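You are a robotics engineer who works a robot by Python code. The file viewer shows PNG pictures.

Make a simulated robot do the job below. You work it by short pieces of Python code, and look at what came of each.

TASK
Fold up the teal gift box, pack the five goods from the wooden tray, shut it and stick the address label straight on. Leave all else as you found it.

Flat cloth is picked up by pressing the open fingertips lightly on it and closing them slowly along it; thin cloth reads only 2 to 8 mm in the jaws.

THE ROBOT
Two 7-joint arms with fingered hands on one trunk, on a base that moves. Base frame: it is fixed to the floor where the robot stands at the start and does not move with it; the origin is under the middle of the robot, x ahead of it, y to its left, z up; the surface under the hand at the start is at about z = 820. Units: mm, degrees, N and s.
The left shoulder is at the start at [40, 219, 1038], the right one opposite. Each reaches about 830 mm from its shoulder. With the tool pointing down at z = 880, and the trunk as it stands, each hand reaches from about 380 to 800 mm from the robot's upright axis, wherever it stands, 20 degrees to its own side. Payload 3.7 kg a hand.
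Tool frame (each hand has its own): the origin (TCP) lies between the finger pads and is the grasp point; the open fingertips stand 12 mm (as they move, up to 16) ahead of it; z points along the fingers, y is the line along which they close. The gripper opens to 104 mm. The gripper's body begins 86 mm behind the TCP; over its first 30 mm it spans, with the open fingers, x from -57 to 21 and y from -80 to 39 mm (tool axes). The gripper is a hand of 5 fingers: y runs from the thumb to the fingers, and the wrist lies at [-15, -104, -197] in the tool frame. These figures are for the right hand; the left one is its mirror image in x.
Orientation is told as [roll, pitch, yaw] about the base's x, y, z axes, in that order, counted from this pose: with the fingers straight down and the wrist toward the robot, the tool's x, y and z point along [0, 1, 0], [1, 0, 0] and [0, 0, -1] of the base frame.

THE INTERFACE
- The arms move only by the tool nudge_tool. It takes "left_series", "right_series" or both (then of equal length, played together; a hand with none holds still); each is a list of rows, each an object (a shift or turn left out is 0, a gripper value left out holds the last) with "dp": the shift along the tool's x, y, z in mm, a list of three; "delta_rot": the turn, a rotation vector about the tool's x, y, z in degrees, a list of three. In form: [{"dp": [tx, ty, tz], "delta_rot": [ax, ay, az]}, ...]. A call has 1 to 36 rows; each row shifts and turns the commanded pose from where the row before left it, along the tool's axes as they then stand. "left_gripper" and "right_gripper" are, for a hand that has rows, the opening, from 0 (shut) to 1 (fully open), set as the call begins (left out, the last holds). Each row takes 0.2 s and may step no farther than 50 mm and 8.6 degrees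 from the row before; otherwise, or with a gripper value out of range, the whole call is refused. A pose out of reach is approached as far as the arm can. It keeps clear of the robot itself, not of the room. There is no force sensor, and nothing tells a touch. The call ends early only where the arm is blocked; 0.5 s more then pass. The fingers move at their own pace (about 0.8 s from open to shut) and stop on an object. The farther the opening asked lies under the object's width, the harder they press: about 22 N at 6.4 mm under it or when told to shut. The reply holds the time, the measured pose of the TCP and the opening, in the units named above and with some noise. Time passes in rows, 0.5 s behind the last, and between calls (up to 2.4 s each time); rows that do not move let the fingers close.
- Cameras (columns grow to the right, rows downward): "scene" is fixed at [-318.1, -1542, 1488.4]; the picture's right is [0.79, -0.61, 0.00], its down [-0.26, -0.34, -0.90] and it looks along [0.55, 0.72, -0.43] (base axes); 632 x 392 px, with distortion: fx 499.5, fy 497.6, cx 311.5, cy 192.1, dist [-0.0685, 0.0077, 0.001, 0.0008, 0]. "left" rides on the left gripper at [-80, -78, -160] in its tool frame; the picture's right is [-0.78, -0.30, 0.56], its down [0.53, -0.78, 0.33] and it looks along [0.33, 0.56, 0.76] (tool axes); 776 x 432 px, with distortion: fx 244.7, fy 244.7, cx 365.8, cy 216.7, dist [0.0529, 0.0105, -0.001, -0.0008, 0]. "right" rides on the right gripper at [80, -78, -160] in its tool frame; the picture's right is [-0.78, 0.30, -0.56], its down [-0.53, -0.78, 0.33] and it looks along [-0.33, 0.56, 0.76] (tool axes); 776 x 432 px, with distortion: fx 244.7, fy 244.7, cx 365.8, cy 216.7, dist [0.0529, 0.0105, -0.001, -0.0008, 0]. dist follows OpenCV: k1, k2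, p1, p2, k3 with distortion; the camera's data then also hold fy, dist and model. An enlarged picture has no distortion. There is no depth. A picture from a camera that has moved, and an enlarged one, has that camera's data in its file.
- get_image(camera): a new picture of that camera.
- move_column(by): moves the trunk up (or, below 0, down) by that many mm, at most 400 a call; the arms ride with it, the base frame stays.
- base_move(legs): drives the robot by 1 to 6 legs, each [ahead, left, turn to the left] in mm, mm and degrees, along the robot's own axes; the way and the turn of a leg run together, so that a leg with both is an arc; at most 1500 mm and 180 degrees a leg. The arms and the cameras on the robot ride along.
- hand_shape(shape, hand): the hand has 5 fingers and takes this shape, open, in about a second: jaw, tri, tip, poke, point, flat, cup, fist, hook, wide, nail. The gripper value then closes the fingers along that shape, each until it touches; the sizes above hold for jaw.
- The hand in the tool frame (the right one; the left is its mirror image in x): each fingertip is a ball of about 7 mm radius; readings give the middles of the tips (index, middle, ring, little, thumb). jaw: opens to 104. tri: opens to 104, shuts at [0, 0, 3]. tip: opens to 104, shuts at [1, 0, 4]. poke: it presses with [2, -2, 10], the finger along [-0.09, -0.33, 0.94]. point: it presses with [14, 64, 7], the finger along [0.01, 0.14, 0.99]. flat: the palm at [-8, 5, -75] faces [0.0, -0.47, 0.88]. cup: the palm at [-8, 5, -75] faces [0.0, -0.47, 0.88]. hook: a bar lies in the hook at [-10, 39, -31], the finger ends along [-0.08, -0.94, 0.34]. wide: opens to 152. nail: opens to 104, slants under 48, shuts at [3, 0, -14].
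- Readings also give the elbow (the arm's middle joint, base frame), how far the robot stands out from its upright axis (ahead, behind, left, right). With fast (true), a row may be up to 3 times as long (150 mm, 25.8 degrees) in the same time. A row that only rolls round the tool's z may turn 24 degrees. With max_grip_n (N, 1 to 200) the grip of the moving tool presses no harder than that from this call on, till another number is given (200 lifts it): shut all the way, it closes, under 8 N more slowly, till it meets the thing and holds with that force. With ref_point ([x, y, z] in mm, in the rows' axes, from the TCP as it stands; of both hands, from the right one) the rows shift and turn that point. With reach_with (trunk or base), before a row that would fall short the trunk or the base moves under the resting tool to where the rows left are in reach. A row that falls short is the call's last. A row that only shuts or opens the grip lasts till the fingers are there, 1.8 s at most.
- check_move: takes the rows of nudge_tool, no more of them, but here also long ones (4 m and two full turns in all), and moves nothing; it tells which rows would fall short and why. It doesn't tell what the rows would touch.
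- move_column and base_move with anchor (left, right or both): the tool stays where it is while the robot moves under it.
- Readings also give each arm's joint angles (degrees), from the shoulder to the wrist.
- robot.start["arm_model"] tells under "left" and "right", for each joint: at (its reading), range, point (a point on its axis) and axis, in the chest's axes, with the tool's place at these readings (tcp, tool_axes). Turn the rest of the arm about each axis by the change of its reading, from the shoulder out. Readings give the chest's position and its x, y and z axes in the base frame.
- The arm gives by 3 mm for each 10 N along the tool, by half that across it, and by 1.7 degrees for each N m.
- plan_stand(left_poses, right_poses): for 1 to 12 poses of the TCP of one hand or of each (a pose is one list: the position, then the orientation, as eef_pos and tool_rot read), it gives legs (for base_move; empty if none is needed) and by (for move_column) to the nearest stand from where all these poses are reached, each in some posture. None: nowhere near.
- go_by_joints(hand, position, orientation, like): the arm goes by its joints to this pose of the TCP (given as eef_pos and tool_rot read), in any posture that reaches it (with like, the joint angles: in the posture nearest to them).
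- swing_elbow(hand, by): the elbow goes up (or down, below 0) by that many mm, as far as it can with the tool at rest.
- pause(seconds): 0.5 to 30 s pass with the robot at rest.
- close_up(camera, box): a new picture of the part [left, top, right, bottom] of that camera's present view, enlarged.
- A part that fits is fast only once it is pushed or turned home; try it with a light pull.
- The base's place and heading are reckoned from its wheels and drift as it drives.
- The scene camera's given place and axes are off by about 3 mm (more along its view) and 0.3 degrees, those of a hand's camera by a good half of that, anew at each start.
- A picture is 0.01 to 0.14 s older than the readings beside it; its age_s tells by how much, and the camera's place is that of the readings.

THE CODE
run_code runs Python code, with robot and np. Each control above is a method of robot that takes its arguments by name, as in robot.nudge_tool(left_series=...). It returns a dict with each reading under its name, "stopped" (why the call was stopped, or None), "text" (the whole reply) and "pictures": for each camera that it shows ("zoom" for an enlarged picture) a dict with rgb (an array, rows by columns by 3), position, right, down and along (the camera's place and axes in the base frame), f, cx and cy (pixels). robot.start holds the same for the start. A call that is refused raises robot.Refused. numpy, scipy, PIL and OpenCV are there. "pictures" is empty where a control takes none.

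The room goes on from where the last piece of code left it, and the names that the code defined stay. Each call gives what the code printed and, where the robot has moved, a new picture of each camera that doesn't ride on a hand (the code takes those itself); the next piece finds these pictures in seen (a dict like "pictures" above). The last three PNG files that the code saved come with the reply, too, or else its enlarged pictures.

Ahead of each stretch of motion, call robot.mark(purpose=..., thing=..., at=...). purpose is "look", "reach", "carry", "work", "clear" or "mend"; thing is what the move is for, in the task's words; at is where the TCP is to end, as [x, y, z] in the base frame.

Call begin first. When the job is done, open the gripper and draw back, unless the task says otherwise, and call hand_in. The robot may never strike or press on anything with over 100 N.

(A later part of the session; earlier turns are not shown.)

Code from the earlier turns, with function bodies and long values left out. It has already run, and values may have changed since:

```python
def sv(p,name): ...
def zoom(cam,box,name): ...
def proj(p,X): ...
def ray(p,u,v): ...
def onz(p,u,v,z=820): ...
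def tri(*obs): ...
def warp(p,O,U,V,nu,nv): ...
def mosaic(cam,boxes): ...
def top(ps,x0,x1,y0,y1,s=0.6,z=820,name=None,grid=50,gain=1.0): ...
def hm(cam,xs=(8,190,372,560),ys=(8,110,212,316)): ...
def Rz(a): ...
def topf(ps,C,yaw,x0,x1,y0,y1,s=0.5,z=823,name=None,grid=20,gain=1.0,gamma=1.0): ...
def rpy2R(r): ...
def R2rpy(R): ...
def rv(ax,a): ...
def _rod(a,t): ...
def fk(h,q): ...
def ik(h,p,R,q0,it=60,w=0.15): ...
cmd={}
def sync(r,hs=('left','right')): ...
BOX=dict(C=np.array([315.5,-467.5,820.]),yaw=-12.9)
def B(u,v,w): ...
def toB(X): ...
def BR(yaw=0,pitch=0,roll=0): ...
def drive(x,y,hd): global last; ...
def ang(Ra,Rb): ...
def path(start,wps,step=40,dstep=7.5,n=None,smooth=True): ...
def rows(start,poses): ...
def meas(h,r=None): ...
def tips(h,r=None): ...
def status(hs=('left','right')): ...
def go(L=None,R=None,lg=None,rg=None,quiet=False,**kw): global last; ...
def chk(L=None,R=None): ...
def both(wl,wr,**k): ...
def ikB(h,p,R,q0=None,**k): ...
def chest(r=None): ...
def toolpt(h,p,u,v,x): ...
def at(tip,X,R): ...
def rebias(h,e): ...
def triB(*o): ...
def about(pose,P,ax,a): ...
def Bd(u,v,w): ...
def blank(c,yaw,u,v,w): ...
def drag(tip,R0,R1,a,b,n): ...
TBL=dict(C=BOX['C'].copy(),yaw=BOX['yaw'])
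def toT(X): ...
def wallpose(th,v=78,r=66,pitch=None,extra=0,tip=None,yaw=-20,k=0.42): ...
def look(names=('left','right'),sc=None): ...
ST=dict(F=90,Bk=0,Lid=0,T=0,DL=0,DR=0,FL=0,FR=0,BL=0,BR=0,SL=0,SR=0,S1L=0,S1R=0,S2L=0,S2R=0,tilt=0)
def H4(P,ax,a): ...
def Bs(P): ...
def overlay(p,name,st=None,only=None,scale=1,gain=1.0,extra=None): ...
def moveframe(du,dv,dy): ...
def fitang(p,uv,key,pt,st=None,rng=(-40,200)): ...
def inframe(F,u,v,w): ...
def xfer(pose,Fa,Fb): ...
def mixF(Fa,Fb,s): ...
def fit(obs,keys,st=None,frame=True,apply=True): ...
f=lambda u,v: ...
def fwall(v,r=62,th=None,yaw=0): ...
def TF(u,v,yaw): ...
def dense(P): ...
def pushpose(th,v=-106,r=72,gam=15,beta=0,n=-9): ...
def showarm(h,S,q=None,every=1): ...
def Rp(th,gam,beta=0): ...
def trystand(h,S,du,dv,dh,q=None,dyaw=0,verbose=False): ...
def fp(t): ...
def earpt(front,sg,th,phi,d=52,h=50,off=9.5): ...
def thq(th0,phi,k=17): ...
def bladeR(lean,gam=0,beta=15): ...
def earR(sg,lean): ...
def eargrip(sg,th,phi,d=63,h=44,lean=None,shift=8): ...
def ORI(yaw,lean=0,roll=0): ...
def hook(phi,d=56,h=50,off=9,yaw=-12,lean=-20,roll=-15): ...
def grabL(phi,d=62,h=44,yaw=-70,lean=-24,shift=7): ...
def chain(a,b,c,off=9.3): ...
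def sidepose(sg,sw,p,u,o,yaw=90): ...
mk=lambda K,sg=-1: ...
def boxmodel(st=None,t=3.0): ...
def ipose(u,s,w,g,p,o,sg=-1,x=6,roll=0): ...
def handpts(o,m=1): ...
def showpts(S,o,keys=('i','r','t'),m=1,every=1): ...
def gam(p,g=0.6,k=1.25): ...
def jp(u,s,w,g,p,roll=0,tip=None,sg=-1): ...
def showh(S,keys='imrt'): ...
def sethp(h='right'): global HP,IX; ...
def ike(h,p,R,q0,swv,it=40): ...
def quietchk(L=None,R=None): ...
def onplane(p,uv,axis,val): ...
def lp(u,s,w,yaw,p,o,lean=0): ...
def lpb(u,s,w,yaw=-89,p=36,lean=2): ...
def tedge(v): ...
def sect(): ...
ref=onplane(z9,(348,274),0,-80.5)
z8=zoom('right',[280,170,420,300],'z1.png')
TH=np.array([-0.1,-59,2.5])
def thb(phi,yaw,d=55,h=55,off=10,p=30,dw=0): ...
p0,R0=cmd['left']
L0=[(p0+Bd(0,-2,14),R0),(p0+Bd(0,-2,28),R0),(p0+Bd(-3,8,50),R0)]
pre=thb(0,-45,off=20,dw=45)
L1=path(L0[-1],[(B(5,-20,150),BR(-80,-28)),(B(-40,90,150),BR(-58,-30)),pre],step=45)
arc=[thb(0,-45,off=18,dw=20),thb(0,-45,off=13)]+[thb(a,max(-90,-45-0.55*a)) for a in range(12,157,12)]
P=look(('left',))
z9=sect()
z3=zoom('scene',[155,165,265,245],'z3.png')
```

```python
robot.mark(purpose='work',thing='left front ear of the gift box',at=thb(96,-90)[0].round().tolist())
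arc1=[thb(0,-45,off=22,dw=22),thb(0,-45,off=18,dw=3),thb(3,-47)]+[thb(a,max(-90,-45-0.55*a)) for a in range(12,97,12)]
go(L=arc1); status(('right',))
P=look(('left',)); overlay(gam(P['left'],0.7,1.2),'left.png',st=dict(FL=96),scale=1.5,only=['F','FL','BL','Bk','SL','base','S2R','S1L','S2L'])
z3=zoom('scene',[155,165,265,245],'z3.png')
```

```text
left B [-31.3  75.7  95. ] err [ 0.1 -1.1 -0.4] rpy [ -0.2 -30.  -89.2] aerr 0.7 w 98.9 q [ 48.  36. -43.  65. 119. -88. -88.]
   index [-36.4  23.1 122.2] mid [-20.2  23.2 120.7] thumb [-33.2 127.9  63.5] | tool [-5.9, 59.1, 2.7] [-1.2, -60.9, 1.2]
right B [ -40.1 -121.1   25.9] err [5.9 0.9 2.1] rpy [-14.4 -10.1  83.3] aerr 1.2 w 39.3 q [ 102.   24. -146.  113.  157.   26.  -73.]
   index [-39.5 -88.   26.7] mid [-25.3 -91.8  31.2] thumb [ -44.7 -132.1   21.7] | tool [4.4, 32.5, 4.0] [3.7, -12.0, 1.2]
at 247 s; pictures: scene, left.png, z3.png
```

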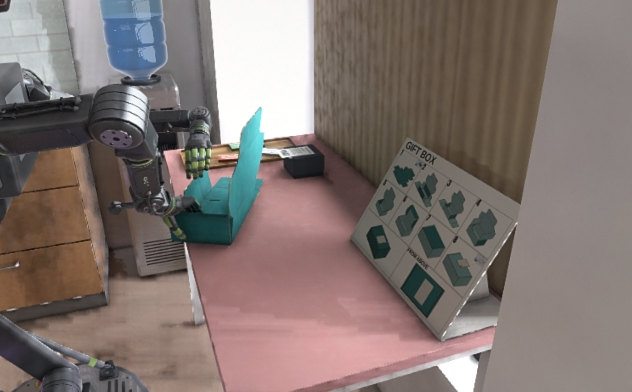

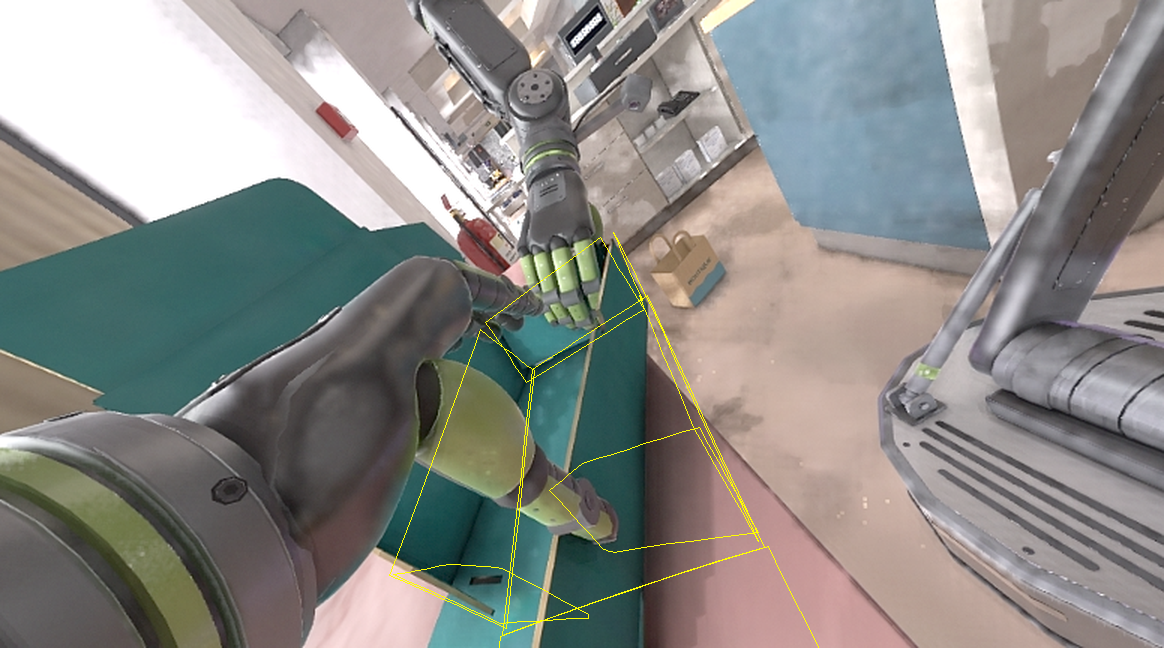

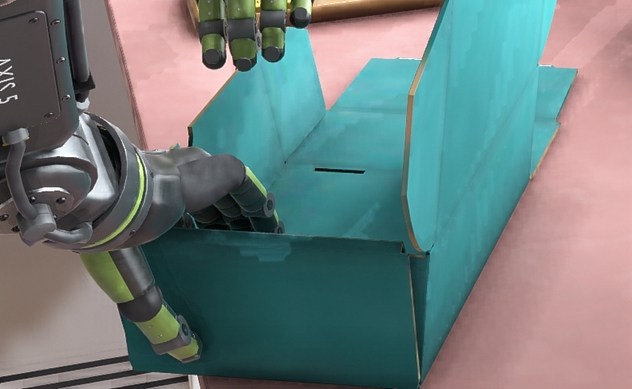

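```python
zl=zoom('left',[300,140,520,432],'z2.png'); sv(gam(zl,0.6,1.2),'z2.png')
PR=look(('right',))['right']
zr=zoom('right',[280,130,460,320],'z1.png'); sv(gam(zr,0.6,1.2),'z1.png')
sv(gam(P['left'],0.6,1.2),'left.png')
```

```text
at 247 s; pictures: right.png, z1.png, left.png
```

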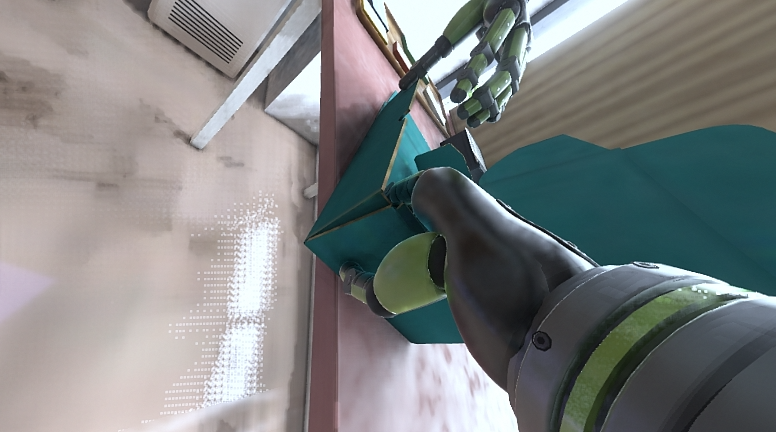

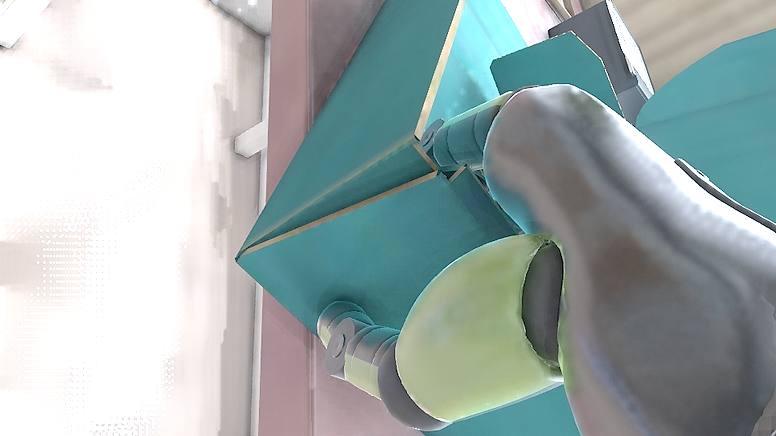

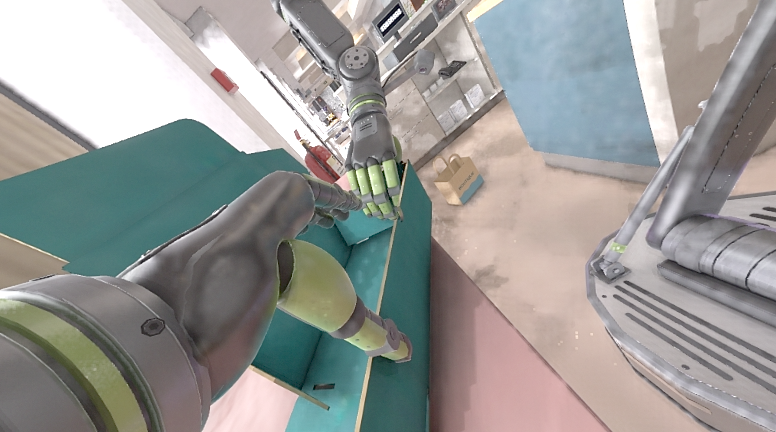

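```python
PL=P['left']
FRold=dict(BOX)
obs=[(zr,(239,256),'SR',0),(zr,(436,171),'SR',1),(zr,(421,139),'F',1),(PL,(408,162),'F',1),(PL,(324,387),'slotL1',None),(PL,(350,246),'S2R',2)]
moveframe(34,-17,-16)
fit(obs,['F','S2R'])
overlay(gam(PL,0.7,1.2),'left.png',scale=1.5,only=['F','FL','BL','Bk','SL','base','S2R','S1L','S2L','Lid','DL','DR','T'])
overlay(gam(PR,0.7,1.2),'right.png',scale=1.5)
status(); print('table',toT(B(0,0,0)),BOX['yaw']-TBL['yaw'],[round(tedge(v)) for v in (-122,0,122,290)])
```

```text
frame [-2.9  3.2  2. ] {'F': np.float64(81.8), 'S2R': np.float64(103.6)} res mm [-0.3 -0.6  1.2 -0.5  0.1  0.5 -1.1 -3.5 -0.8  0.8 -0.4 -0.5]
left B [-83.   70.8  95. ] err [ 0.4 -1.1 -0.4] rpy [ -0.2 -30.  -75.2] aerr 0.7 w 98.9 q [ 48.  36. -43.  65. 119. -88. -88.]
   index [-75.3  18.5 122.2] mid [-59.6  22.5 120.7] thumb [-97.5 120.9  63.5] | tool [-5.9, 59.1, 2.7] [-1.2, -60.9, 1.2]
right B [ -43.9 -122.3   25.9] err [5.5 2.3 2.1] rpy [-14.4 -10.1  97.3] aerr 1.2 w 39.3 q [ 102.   24. -146.  113.  157.   26.  -73.]
   index [-51.3 -90.1  26.7] mid [-36.6 -90.3  31.2] thumb [ -45.7 -134.    21.7] | tool [4.4, 32.5, 4.0] [3.7, -12.0, 1.2]
table [43.1 42.   0. ] -27.730569721465116 [-42, -106, -170, -259]
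at 247 s; pictures: left.png, right.png
```

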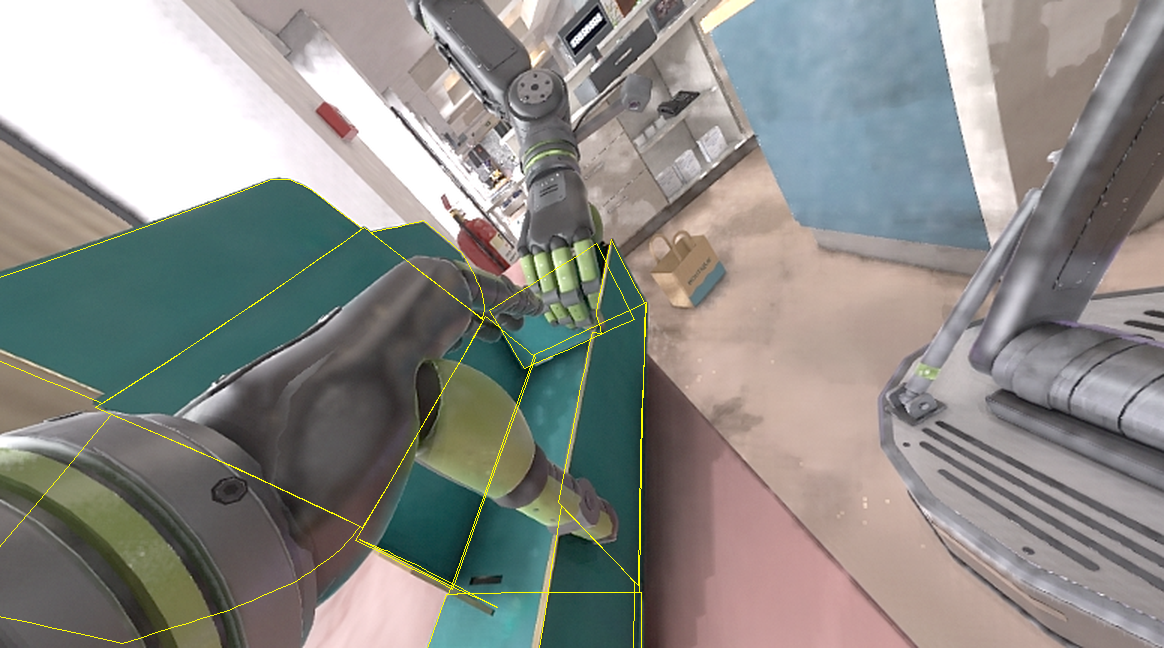

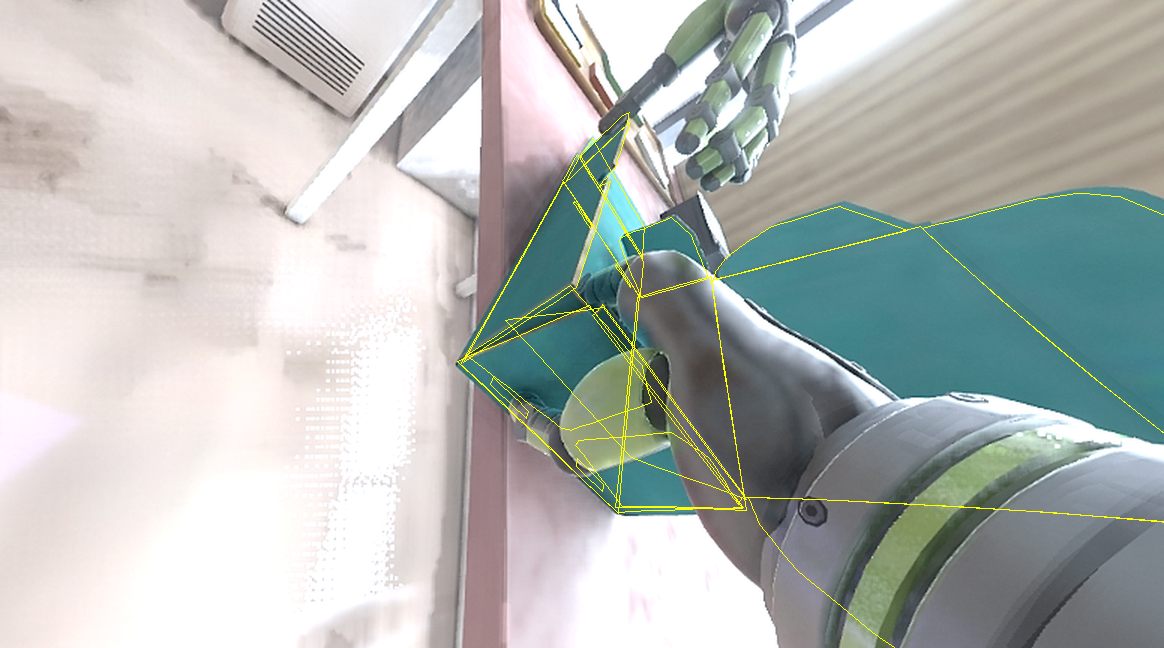

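```python
IXL=np.array([-5.9,59.1,2.7]); TH=np.array([0,-60,1.5])
def Frot(a,piv=(-45,-115)):
    Pv=B(piv[0],piv[1],0); return dict(C=Pv+Rz(a)@(BOX['C']-Pv),yaw=BOX['yaw']+a)
def earfold(phi,p=8,d=57,h=50,off=10,gap=7.5,ret=False):
    Q=earpt(1,1,ST['F'],phi,d=d,h=h,off=off)
    def g(y):
        I=Q+rpy2R([0,-p,y])@(IXL-TH); return I[0]-(-77.5-(I[2]-1.5)/np.tan(np.radians(ST['F']))+gap)
    from scipy.optimize import brentq
    y=brentq(g,-140,-40)
    if ret: return y
    return at(TH,B(*Q),BR(y,-p))
print([round(earfold(a,ret=True)) for a in range(0,160,15)])
A0=[at(TH,B(-103,140,61),BR(-74,-25)),at(TH,B(-103,162,57),BR(-73,-17)),at(TH,B(-101,179,51),BR(-74,-10))]
seq=[(0,1),(3,4),(10,8),(20,11.5),(31,14),(43,15),(55,15),(68,15),(81,15),(94,15)]
A1=[xfer(earfold(a),BOX,Frot(r)) for a,r in seq]
print(quietchk(L=A0+A1))
showpts(A0+[earfold(a) for a,r in seq],1.0,keys=('i','r','t','wr'),m=-1,every=1)
```

```text
[-79, -86, -94, -100, -106, -110, -113, -113, -111, -107, -102]
every row is in reach
0 ('i', [-79, 34, 109]) ('r', [-46, 44, 112]) ('t', [-103, 139, 60]) ('wr', [-123, 263, 222])
1 ('i', [-75, 51, 90]) ('r', [-43, 62, 93]) ('t', [-103, 162, 56]) ('wr', [-118, 262, 234])
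2 ('i', [-74, 64, 70]) ('r', [-42, 74, 73]) ('t', [-101, 179, 50]) ('wr', [-108, 258, 239])
3 ('i', [-79, 62, 64]) ('r', [-46, 69, 67]) ('t', [-96, 179, 48]) ('wr', [-95, 252, 240])
4 ('i', [-79, 62, 65]) ('r', [-46, 69, 68]) ('t', [-93, 180, 49]) ('wr', [-90, 253, 240])
5 ('i', [-79, 62, 66]) ('r', [-46, 66, 69]) ('t', [-86, 180, 50]) ('wr', [-79, 253, 241])
6 ('i', [-80, 61, 67]) ('r', [-46, 62, 70]) ('t', [-76, 179, 51]) ('wr', [-63, 251, 243])
7 ('i', [-80, 59, 69]) ('r', [-46, 57, 72]) ('t', [-66, 176, 52]) ('wr', [-46, 246, 244])
8 ('i', [-80, 55, 70]) ('r', [-46, 50, 73]) ('t', [-55, 171, 54]) ('wr', [-28, 239, 246])
9 ('i', [-80, 50, 71]) ('r', [-47, 42, 74]) ('t', [-46, 163, 55]) ('wr', [-14, 229, 247])
10 ('i', [-80, 43, 73]) ('r', [-48, 33, 76]) ('t', [-38, 153, 57]) ('wr', [-1, 216, 248])
11 ('i', [-81, 33, 73]) ('r', [-49, 21, 76]) ('t', [-32, 141, 57]) ('wr', [8, 202, 249])
12 ('i', [-81, 22, 74]) ('r', [-49, 9, 77]) ('t', [-29, 128, 58]) ('wr', [12, 188, 250])
at 247 s; pictures: scene
```

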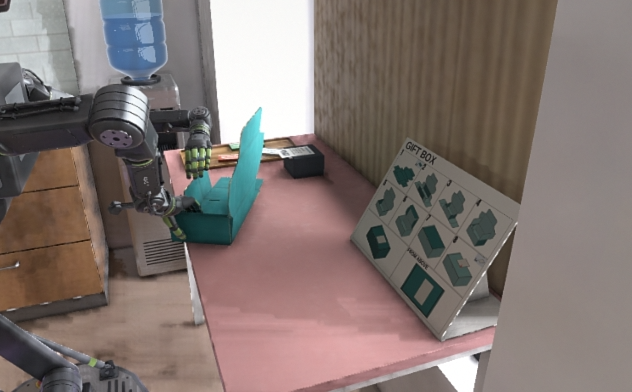

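```python
A0=[at(TH,B(-103,140,61),BR(-74,-23)),at(TH,B(-103,162,57),BR(-73,-15)),at(TH,B(-101,179,51),BR(-74,-7))]
A1=[xfer(earfold(a,p=4),BOX,Frot(r)) for a,r in seq]
print(quietchk(L=A0+A1))
robot.mark(purpose='work',thing='left front ear of the gift box',at=A1[-1][0].round().tolist())
go(L=A0+A1,quiet=True); BOX.update(Frot(15)); status()
P=look(('left',)); overlay(gam(P['left'],0.7,1.2),'left.png',st=dict(FL=94),scale=1.5,only=['F','FL','BL','Bk','SL','base','S2R','S1L','S2L','Lid'])
z3=zoom('scene',[155,165,265,245],'z3.png')
```

```text
every row is in reach
left B [-51.6  70.3  64.8] err [ 0.  -2.8 -0.1] rpy [   0.3   -4.2 -111.7] aerr 0.6 w 94.2 q [ 57.  33. -56.  72. 101. -95. -90.]
   index [-78.9  17.6  66.4] mid [-63.7  12.   65. ] thumb [-30.9 122.3  59.1] | tool [-5.9, 59.1, 2.7] [0.1, -56.2, 1.6]
right B [ -49.3 -122.7   25.4] err [2.4 0.5 1.6] rpy [-14.3 -10.3  83.2] aerr 0.5 w 37.8 q [ 102.   24. -146.  113.  156.   25.  -73.]
   index [-51.2 -91.6  24.6] mid [-34.4 -93.5  30.8] thumb [ -47.8 -136.1   22.6] | tool [6.9, 30.0, 4.7] [-2.9, -13.4, 1.2]
at 251 s; pictures: scene, left.png, z3.png
```

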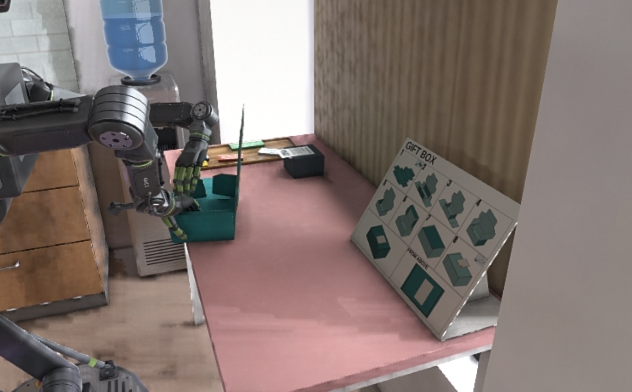

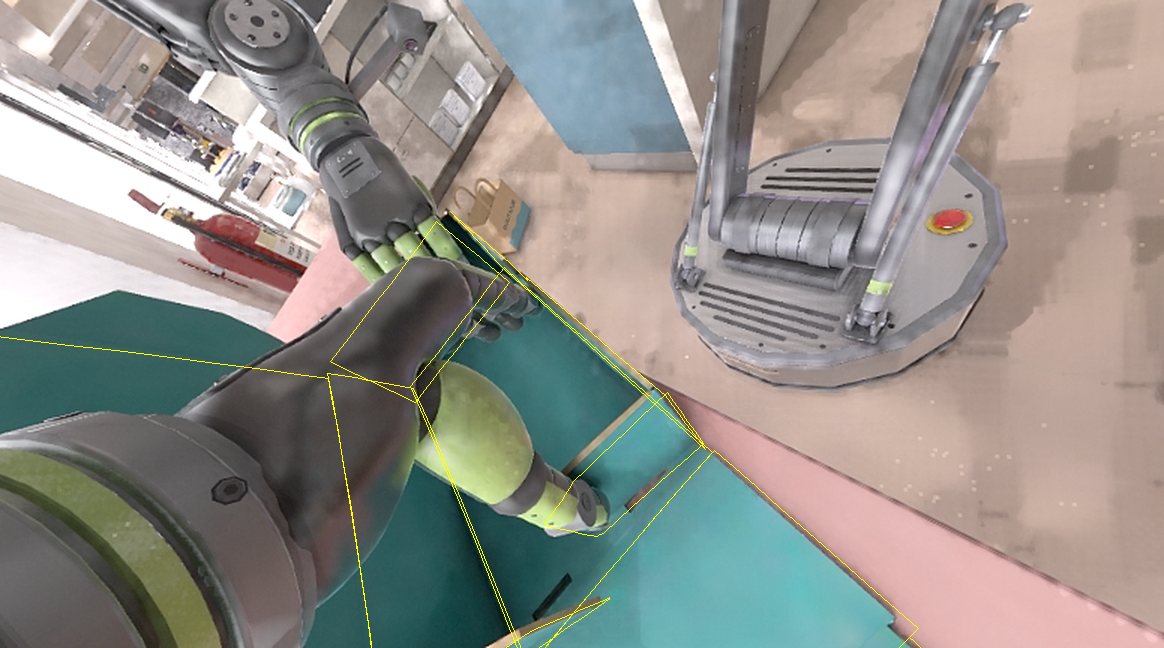

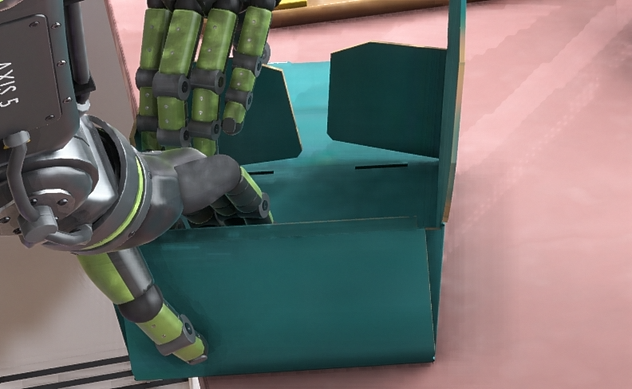

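```python
PL=P['left']; zr=zoom('right',[280,130,460,320],'z1.png'); sv(gam(zr,0.6,1.2),'z1.png')
zl=zoom('left',[330,240,510,432],'z2.png'); sv(gam(zl,0.6,1.2),'z2.png')
```

```text
at 254 s; pictures: z1.png, z2.png
```

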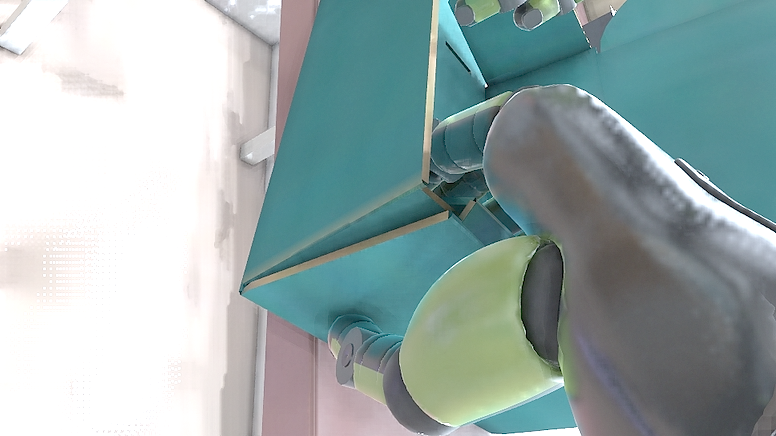

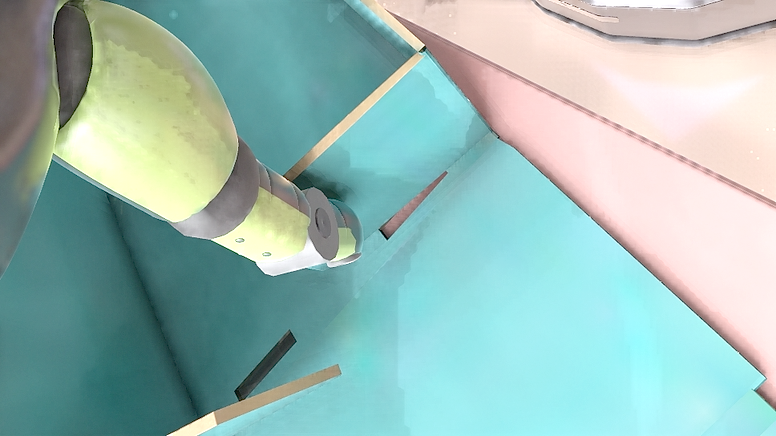

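```python
obs=[(zr,(243,289),'SR',0),(zr,(447,211),'SR',1),(zr,(430,183),'F',1),(zl,(266,365),'slotL1',None),(zl,(766,378),'SL',1),(zl,(417,50),'F',5),(zl,(337,365),'BL',3)]
ST['FL']=95
fit(obs,['F','BL'])
status(); print('table',toT(B(0,0,0)),BOX['yaw']-TBL['yaw'])
def ef2(phi,yaw,p,d=57,h=52,off=9.5): return at(np.array([0,-57.5,1.5]),B(*earpt(1,1,ST['F'],phi,d=d,h=h,off=off)),BR(yaw,-p))
A2=[ef2(106,-108,8),ef2(117,-104,13),ef2(127,-100,18),ef2(136,-96,22),ef2(144,-93,25),ef2(151,-91,27)]
print(quietchk(L=A2)); showpts(A2,1.0,keys=('i','iP','r','t','wr'),m=-1)
```

```text
frame [-4.4 -2.6  0.3] {'F': np.float64(86.2), 'BL': np.float64(75.0)} res mm [ -4.6   0.6  -2.1   0.4   0.6   4.4   8.1  -1.3   8.4  -5.5   4.1   0.1 -21.5   8.8]
left B [-46.8  73.2  64.8] err [ 0.  -2.8 -0.1] rpy [   0.3   -4.2 -112. ] aerr 0.6 w 94.2 q [ 57.  33. -56.  72. 101. -95. -90.]
   index [-74.4  20.5  66.4] mid [-59.2  14.9  65. ] thumb [-25.8 125.   59.1] | tool [-5.9, 59.1, 2.7] [0.1, -56.2, 1.6]
right B [ -45.5 -119.8   25.4] err [2.4 0.5 1.6] rpy [-14.3 -10.3  82.9] aerr 0.5 w 37.8 q [ 102.   24. -146.  113.  156.   25.  -73.]
   index [-47.2 -88.8  24.6] mid [-30.5 -90.7  30.8] thumb [ -44.  -133.2   22.6] | tool [6.9, 30.0, 4.7] [-2.9, -13.4, 1.2]
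table [14.1 61.8  0. ] -12.449253619560576
every row is in reach
0 ('i', [-67, 8, 71]) ('iP', [-63, 18, 107]) ('r', [-34, -2, 75]) ('t', [-24, 118, 55]) ('wr', [12, 181, 247])
1 ('i', [-61, -4, 81]) ('iP', [-57, 10, 115]) ('r', [-28, -12, 84]) ('t', [-27, 107, 55]) ('wr', [9, 189, 240])
2 ('i', [-57, -13, 91]) ('iP', [-54, 4, 124]) ('r', [-23, -18, 94]) ('t', [-31, 98, 55]) ('wr', [2, 197, 231])
3 ('i', [-53, -19, 98]) ('iP', [-51, 0, 130]) ('r', [-20, -22, 101]) ('t', [-36, 90, 54]) ('wr', [-9, 203, 223])
4 ('i', [-53, -24, 104]) ('iP', [-52, -3, 134]) ('r', [-19, -24, 106]) ('t', [-41, 84, 54]) ('wr', [-20, 207, 216])
5 ('i', [-54, -27, 107]) ('iP', [-54, -5, 137]) ('r', [-20, -27, 110]) ('t', [-47, 79, 53]) ('wr', [-29, 209, 212])
at 256 s; pictures: scene
```

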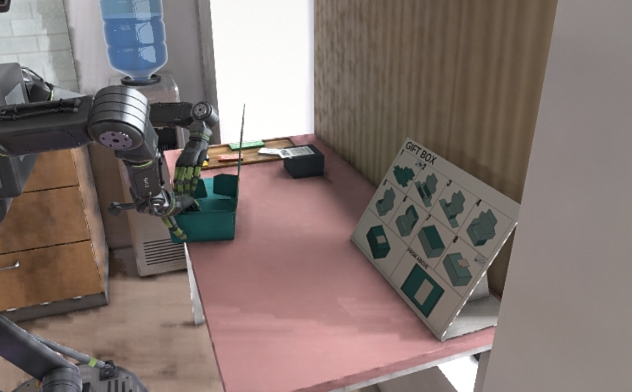

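```python
obs=[(zr,(243,289),'SR',0),(zr,(447,211),'SR',1),(zr,(430,183),'F',1),(zl,(266,365),'slotL1',None),(zl,(766,378),'SL',1),(zl,(417,50),'F',5),(zl,(337,365),'BL',2)]
fit(obs,['F','BL'])
overlay(gam(zl,0.6,1.2),'z2.png',only=['F','FL','BL','SL','slotL1','slotL-1'])
status(); print('table',toT(B(0,0,0)),BOX['yaw']-TBL['yaw'])
A2=[ef2(106,-108,8),ef2(117,-104,13),ef2(127,-100,18),ef2(136,-96,22),ef2(144,-93,25),ef2(151,-91,27)]
print(quietchk(L=A2)); showpts(A2,1.0,keys=('i','iP','r','t','wr'),m=-1)
```

```text
frame [ 5.5 -2.7 -1.5] {'F': np.float64(81.8), 'BL': np.float64(75.6)} res mm [-3.   2.  -0.9  2.  -2.   2.8  0.6  1.1 -0.   1.8  2.2  2.1  1.4 -0.5]
left B [-54.4  74.5  64.8] err [ 0.1 -2.8 -0.1] rpy [   0.3   -4.2 -110.4] aerr 0.6 w 94.2 q [ 57.  33. -56.  72. 101. -95. -90.]
   index [-80.5  21.1  66.4] mid [-65.2  15.9  65. ] thumb [-34.8 126.9  59.1] | tool [-5.9, 59.1, 2.7] [0.1, -56.2, 1.6]
right B [ -47.8 -118.4   25.4] err [2.4 0.5 1.6] rpy [-14.3 -10.3  84.5] aerr 0.5 w 37.8 q [ 102.   24. -146.  113.  156.   25.  -73.]
   index [-50.4 -87.4  24.6] mid [-33.6 -88.9  30.8] thumb [ -46.  -131.8   22.6] | tool [6.9, 30.0, 4.7] [-2.9, -13.4, 1.2]
table [19. 58.  0.] -13.982670646112208
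every row is in reach
0 ('i', [-71, 8, 75]) ('iP', [-68, 18, 111]) ('r', [-39, -2, 78]) ('t', [-29, 118, 59]) ('wr', [7, 181, 251])
1 ('i', [-65, -4, 85]) ('iP', [-62, 10, 119]) ('r', [-32, -12, 88]) ('t', [-31, 107, 59]) ('wr', [4, 189, 244])
2 ('i', [-61, -13, 94]) ('iP', [-58, 4, 127]) ('r', [-27, -18, 97]) ('t', [-35, 98, 58]) ('wr', [-3, 197, 235])
3 ('i', [-58, -19, 101]) ('iP', [-56, 0, 133]) ('r', [-24, -22, 104]) ('t', [-40, 90, 57]) ('wr', [-13, 203, 226])
4 ('i', [-57, -24, 106]) ('iP', [-56, -3, 137]) ('r', [-23, -24, 109]) ('t', [-46, 84, 56]) ('wr', [-24, 207, 219])
5 ('i', [-59, -27, 109]) ('iP', [-58, -5, 139]) ('r', [-25, -27, 112]) ('t', [-51, 79, 56]) ('wr', [-34, 209, 214])
at 258 s; pictures: scene, z2.png
```

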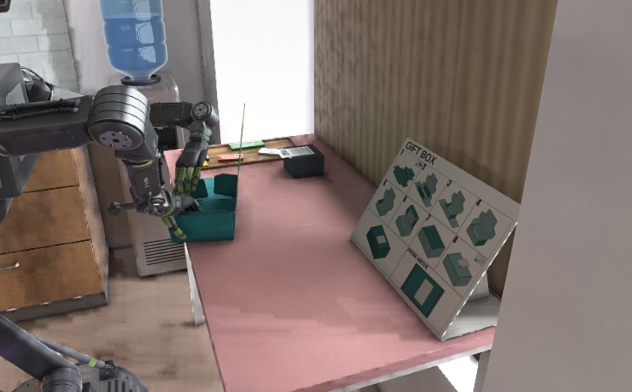

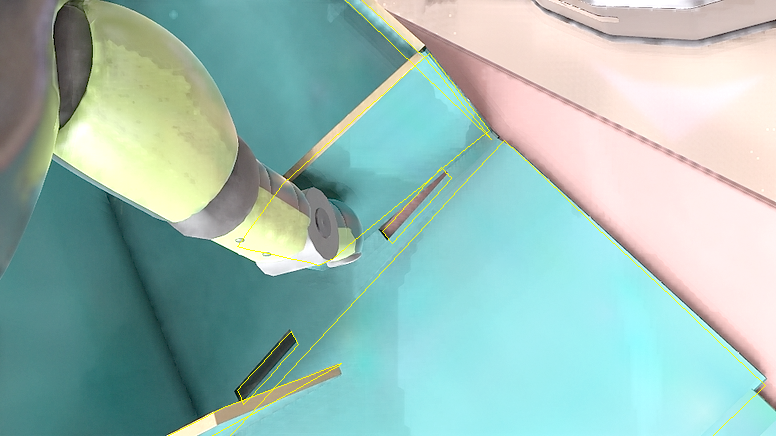

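```python
A2=[ef2(a,y,p,d=54) for a,y,p in [(106,-107,8),(117,-104,13),(127,-100,18),(136,-96,22),(144,-93,25),(151,-91,27)]]
robot.mark(purpose='work',thing='left front ear of the gift box',at=A2[-1][0].round().tolist())
go(L=A2); status(('right',))
P=look(('left',)); overlay(gam(P['left'],0.7,1.2),'left.png',st=dict(FL=150),scale=1.5,only=['F','FL','BL','Bk','SL','base','S2R','S1L','S2L','Lid','slotL1','slotL-1'])
z3=zoom('scene',[155,165,265,245],'z3.png')
```

```text
left B [-51.6  28.3  86. ] err [ 1.5 -1.   0.7] rpy [ -0.1 -27.3 -90.8] aerr 0.3 w 92.3 q [ 46.  35. -46.  76. 116. -81. -82.]
   index [-58.3 -25.4 110.7] mid [-42.1 -25.7 109.2] thumb [-51.4  76.3  58.9] | tool [-5.9, 59.1, 2.7] [-0.4, -55.1, 2.1]
right B [ -46.4 -118.3   25.5] err [3.9 0.7 1.7] rpy [-14.3 -10.3  84.8] aerr 0.4 w 36.9 q [ 102.   24. -146.  113.  156.   25.  -73.]
   index [-47.3 -86.   25.8] mid [-31.9 -89.3  31. ] thumb [ -49.4 -130.5   21.4] | tool [5.0, 31.6, 4.3] [2.2, -13.0, 1.3]
at 261 s; pictures: scene, left.png, z3.png
```

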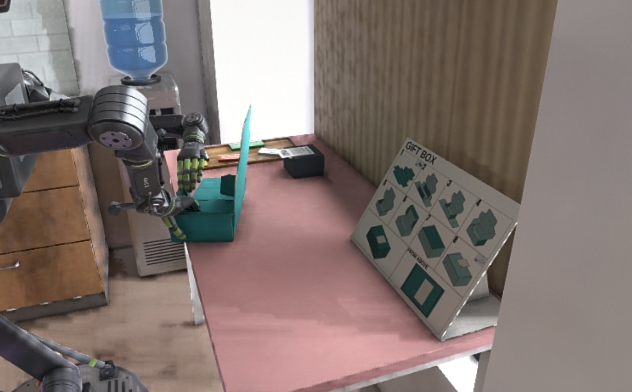

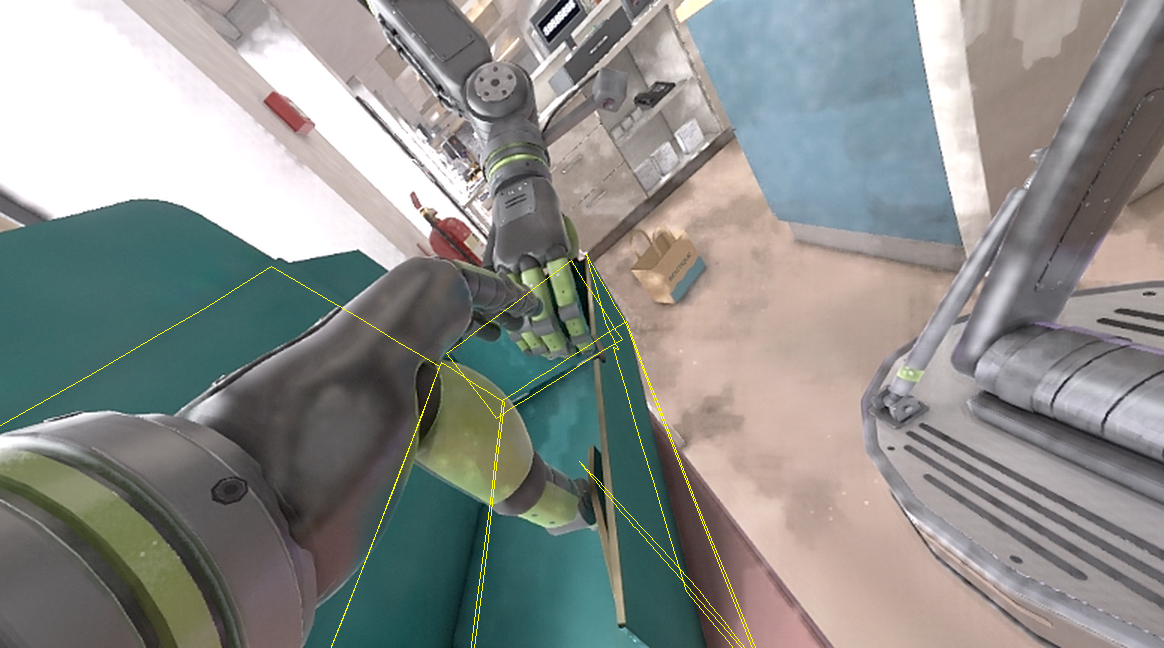

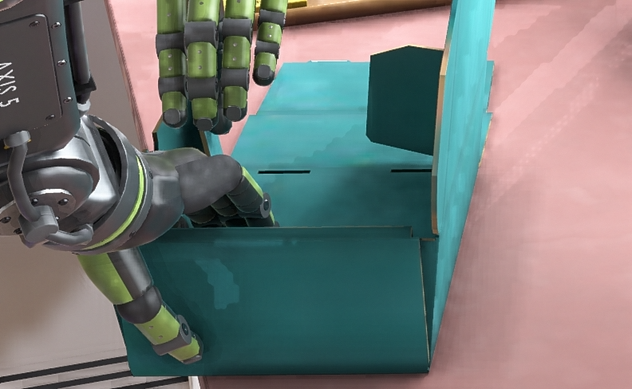

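```python
PL=P['left']; zr=zoom('right',[280,130,460,320],'z1.png'); sv(gam(zr,0.6,1.2),'z1.png')
zl=zoom('left',[330,240,510,432],'z2.png'); sv(gam(zl,0.6,1.2),'z2.png')
```

```text
at 264 s; pictures: z1.png, z2.png
```

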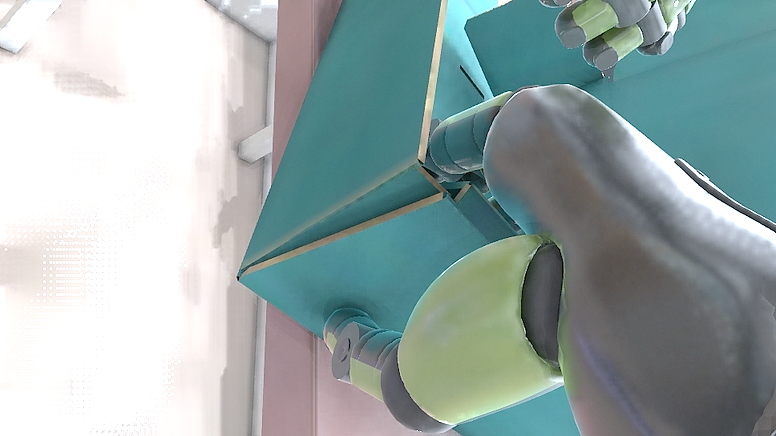

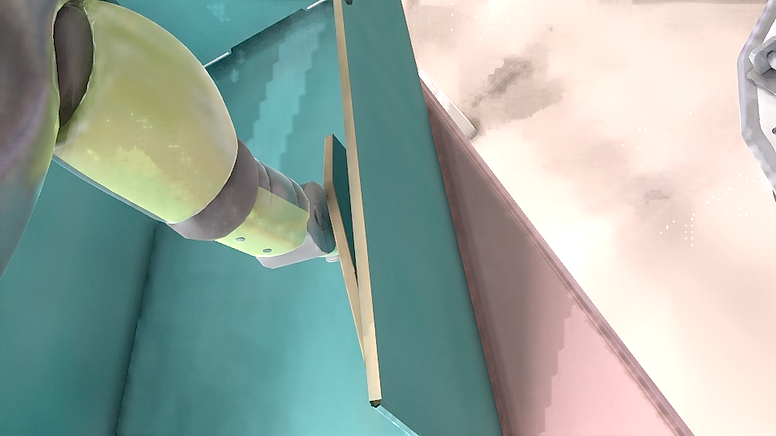

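```python
ST['FL']=168
obs=[(zr,(241,274),'SR',0),(zr,(441,193),'SR',1),(zr,(424,163),'F',1),(zl,(369,401),'F',5),(zl,(333,135),'FL',3)]
fit(obs,['F','FL'])
status(); print('table',toT(B(0,0,0)),BOX['yaw']-TBL['yaw'])
T0=toB(cmd['left'][0]+cmd['left'][1]@np.array([0,-57.5,1.5])); print(T0)
tp=lambda u,v,w,y=-90,p=28: at(np.array([0,-57.5,1.5]),B(u,v,w),BR(y,-p))
A3=[tp(T0[0]+14,T0[1]+8,T0[2]+3,-87),tp(-42,100,68,-88),tp(-33,125,82),tp(-22,150,105),tp(-10,170,125)]
print(quietchk(L=A3)); showpts(A3,1.0,keys=('i','l','t','palmI','palmL','wr'),m=-1)
```

```text
frame [ 9.6 -4.4 -5.7] {'F': np.float64(81.4), 'FL': np.float64(168.2)} res mm [-2.8  1.7  0.2  1.2 -1.2  1.6  0.6  2.7  0.6  1.2]
left B [-64.1  26.5  86. ] err [ 1.6 -0.9  0.7] rpy [ -0.1 -27.3 -85.1] aerr 0.3 w 92.3 q [ 46.  35. -46.  76. 116. -81. -82.]
   index [-65.5 -27.6 110.7] mid [-49.3 -26.4 109.2] thumb [-68.6  74.2  58.9] | tool [-5.9, 59.1, 2.7] [-0.4, -55.1, 2.1]
right B [ -44.5 -118.9   25.5] err [3.8 1.1 1.7] rpy [-14.3 -10.3  90.5] aerr 0.4 w 36.9 q [ 102.   24. -146.  113.  156.   25.  -73.]
   index [-48.5 -86.8  25.8] mid [-32.9 -88.6  31. ] thumb [ -46.2 -131.4   21.4] | tool [5.0, 31.6, 4.3] [2.2, -13.0, 1.3]
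table [27.2 51.4  0. ] -19.65159282367209
[-69.8  77.7  57.9]
every row is in reach
0 ('i', [-56, -18, 114]) ('l', [-8, -8, 131]) ('t', [-56, 87, 58]) ('palmI', [-68, 56, 171]) ('palmL', [-6, 60, 174]) ('wr', [-48, 221, 214])
1 ('i', [-44, -4, 121]) ('l', [4, 6, 138]) ('t', [-42, 102, 66]) ('palmI', [-55, 70, 178]) ('palmL', [7, 74, 181]) ('wr', [-32, 235, 221])
2 ('i', [-39, 21, 135]) ('l', [10, 29, 152]) ('t', [-33, 127, 80]) ('palmI', [-47, 96, 192]) ('palmL', [15, 97, 195]) ('wr', [-18, 259, 235])
3 ('i', [-28, 46, 158]) ('l', [21, 54, 175]) ('t', [-22, 152, 103]) ('palmI', [-36, 121, 215]) ('palmL', [26, 122, 218]) ('wr', [-7, 284, 258])
4 ('i', [-16, 66, 178]) ('l', [33, 74, 195]) ('t', [-10, 172, 123]) ('palmI', [-24, 141, 235]) ('palmL', [38, 142, 238]) ('wr', [5, 304, 278])
at 266 s; pictures: scene
```

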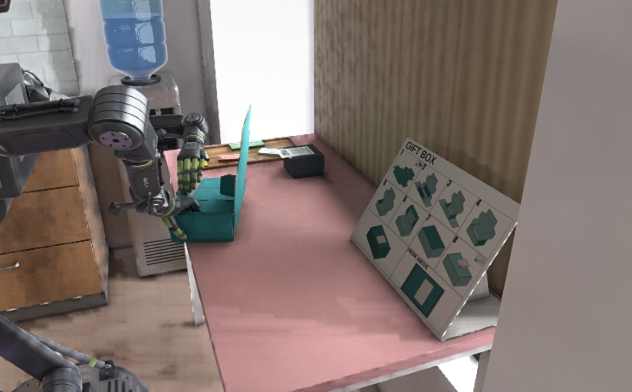

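```python
A3=[tp(T0[0]+14,T0[1]+8,T0[2]+3,-87),tp(-42,100,66,-88),tp(-32,126,78),tp(-18,158,102)]
robot.mark(purpose='clear',thing='left front ear of the gift box',at=A3[-1][0].round().tolist())
go(L=A3,quiet=True)
robot.mark(purpose='reach',thing='left ears of the gift box',at=A3[-1][0].round().tolist())
last=robot.hand_shape(shape='flat',hand='left'); print(last['text'][:700]); status()
P=look(('left','right')); overlay(gam(P['left'],0.7,1.2),'left.png',st=dict(FL=105),scale=1.5,only=['F','FL','BL','Bk','SL','base','S2R','S1L','S2L','Lid','slotL1','slotL-1'])
z3=zoom('scene',[155,145,265,245],'z3.png')
```

```text
t: 268.2
left_eef_pos: [249.0, -279.8, 951.1]
left_tool_rot: [0.1, -28.2, -126.5]
left_width: 0.1
left_shape: flat
left_fingertips: [[-10.6, 96.0, -23.4], [11.0, 101.3, -15.1], [32.0, 92.8, -17.6], [53.7, 72.0, -32.7], [-46.9, 51.4, -45.5]]
left_joint angles: [62.3, 27.0, -45.6, 42.5, 116.0, -101.8, -94.9]
left_elbow: [93.3, -33.2, 1086.3]
right_eef_pos: [93.5, -445.1, 845.2]
right_tool_rot: [-14.3, -10.3, 53.2]
right_width: 37.0
right_shape: jaw
right_fingertips: [[6.3, 31.1, 3.7], [-10.5, 31.2, 3.3], [-26.7, 30.1, 0.6], [-42.0, 36.0, -12.2], [0.9, -13.2, 1.3]]
right_joint angles: [101.7, 24.1, -146.3, 113.4, 156.3, 25.1, -73.3]
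right_elbow: [-93.7, -698.2, 1253.6]
trunk travel left (down, 
left B [-18.8 106.5 131.1] err [-0.8 -1.5  0.8] rpy [  0.1 -28.2 -89.7] aerr 0.4 w 0.1 q [  62.   27.  -46.   42.  116. -102.  -95.]
   index [-29.1  32.9 197.1] mid [ -7.5  24.4 192.3] thumb [-65.7  82.4 195.4] | tool [-10.6, 96.0, -23.4] [-46.9, 51.4, -45.5]
right B [ -44.5 -119.    25.2] err [3.7 0.9 1.4] rpy [-14.3 -10.3  90. ] aerr 0.6 w 37.0 q [ 102.   24. -146.  113.  156.   25.  -73.]
   index [-49.7 -87.5  25.7] mid [-33.5 -88.2  30.2] thumb [ -45.1 -131.7   21.4] | tool [6.3, 31.1, 3.7] [0.9, -13.2, 1.3]
at 268 s; pictures: scene, right.png, left.png, z3.png
```

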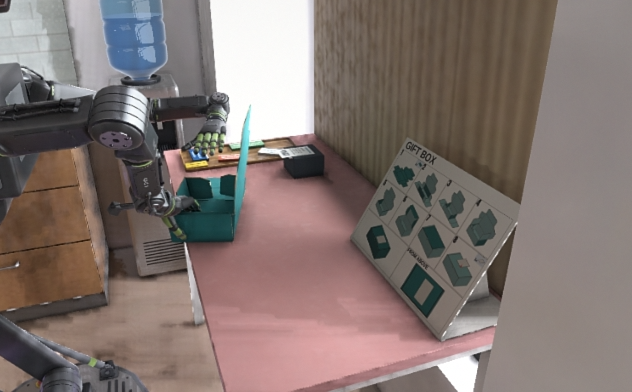

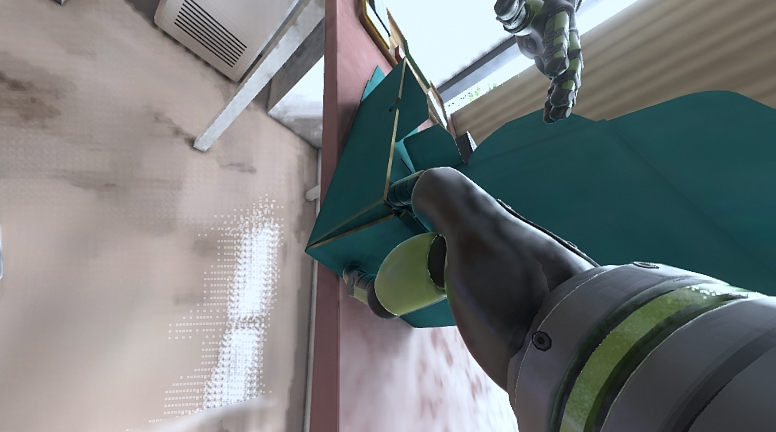

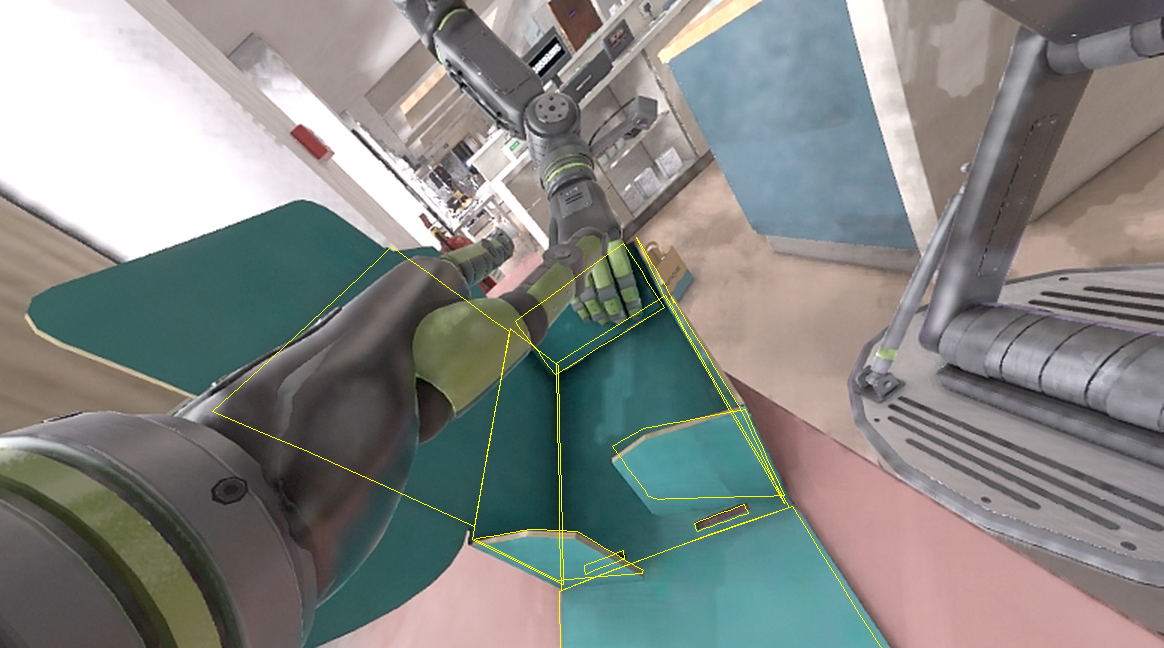

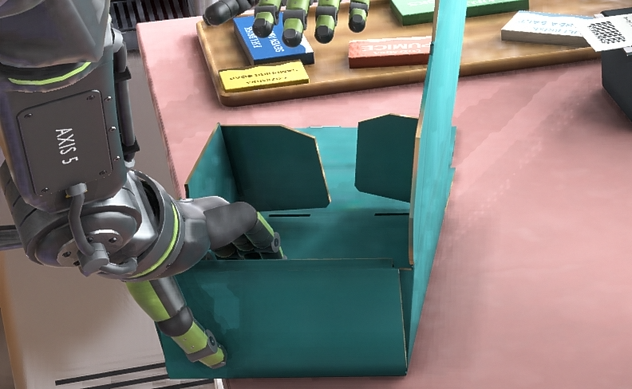

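```python
ST['FL']=101
tg=(B(-10,88,30),BR(-90,-28))
Ls=path(cmd['left'],[(B(-12,92,80),BR(-90,-28)),tg],step=35)
print(quietchk(L=Ls+[(B(-10,88,0),BR(-90,-28))]))
robot.mark(purpose='reach',thing='left ears of the gift box',at=tg[0].round().tolist())
go(L=Ls); print(tips('left'))
P=look(('left',)); overlay(gam(P['left'],0.7,1.2),'left.png',scale=1.5,only=['F','FL','BL','Bk'])
zr=zoom('right',[370,70,490,190],'z1.png'); sv(gam(zr,0.6,1.2),'z1.png')
z3=zoom('scene',[175,155,255,215],'z3.png')
```

```text
left hand would fall short: row 4 (row 4: the arm is stretched; short by 31.0 mm and 0.0 degrees; the last pose is in reach with the trunk moved by -50.0 mm; with reach_with the robot looks for a place from which the rows are in reach)
left B [-10.3  84.1  30.8] err [-0.3 -3.9  0.8] rpy [  0.2 -28.2 -89.8] aerr 0.4 w 0.1 q [  66.   10.  -53.    3.  113. -103. -121.]
   index [-22.   11.4  98. ] mid [ 0.   0.7 98.6] thumb [-50.9  56.6  99.3] | tool [-11.8, 95.8, -24.9] [-40.5, 56.5, -47.6]
[[-22.   11.4  98. ]
 [  0.    0.7  98.6]
 [ 23.1  10.1  97.8]
 [ 44.2  35.3  96.2]
 [-50.9  56.6  99.3]]
at 270 s; pictures: scene, left.png, z1.png, z3.png
```

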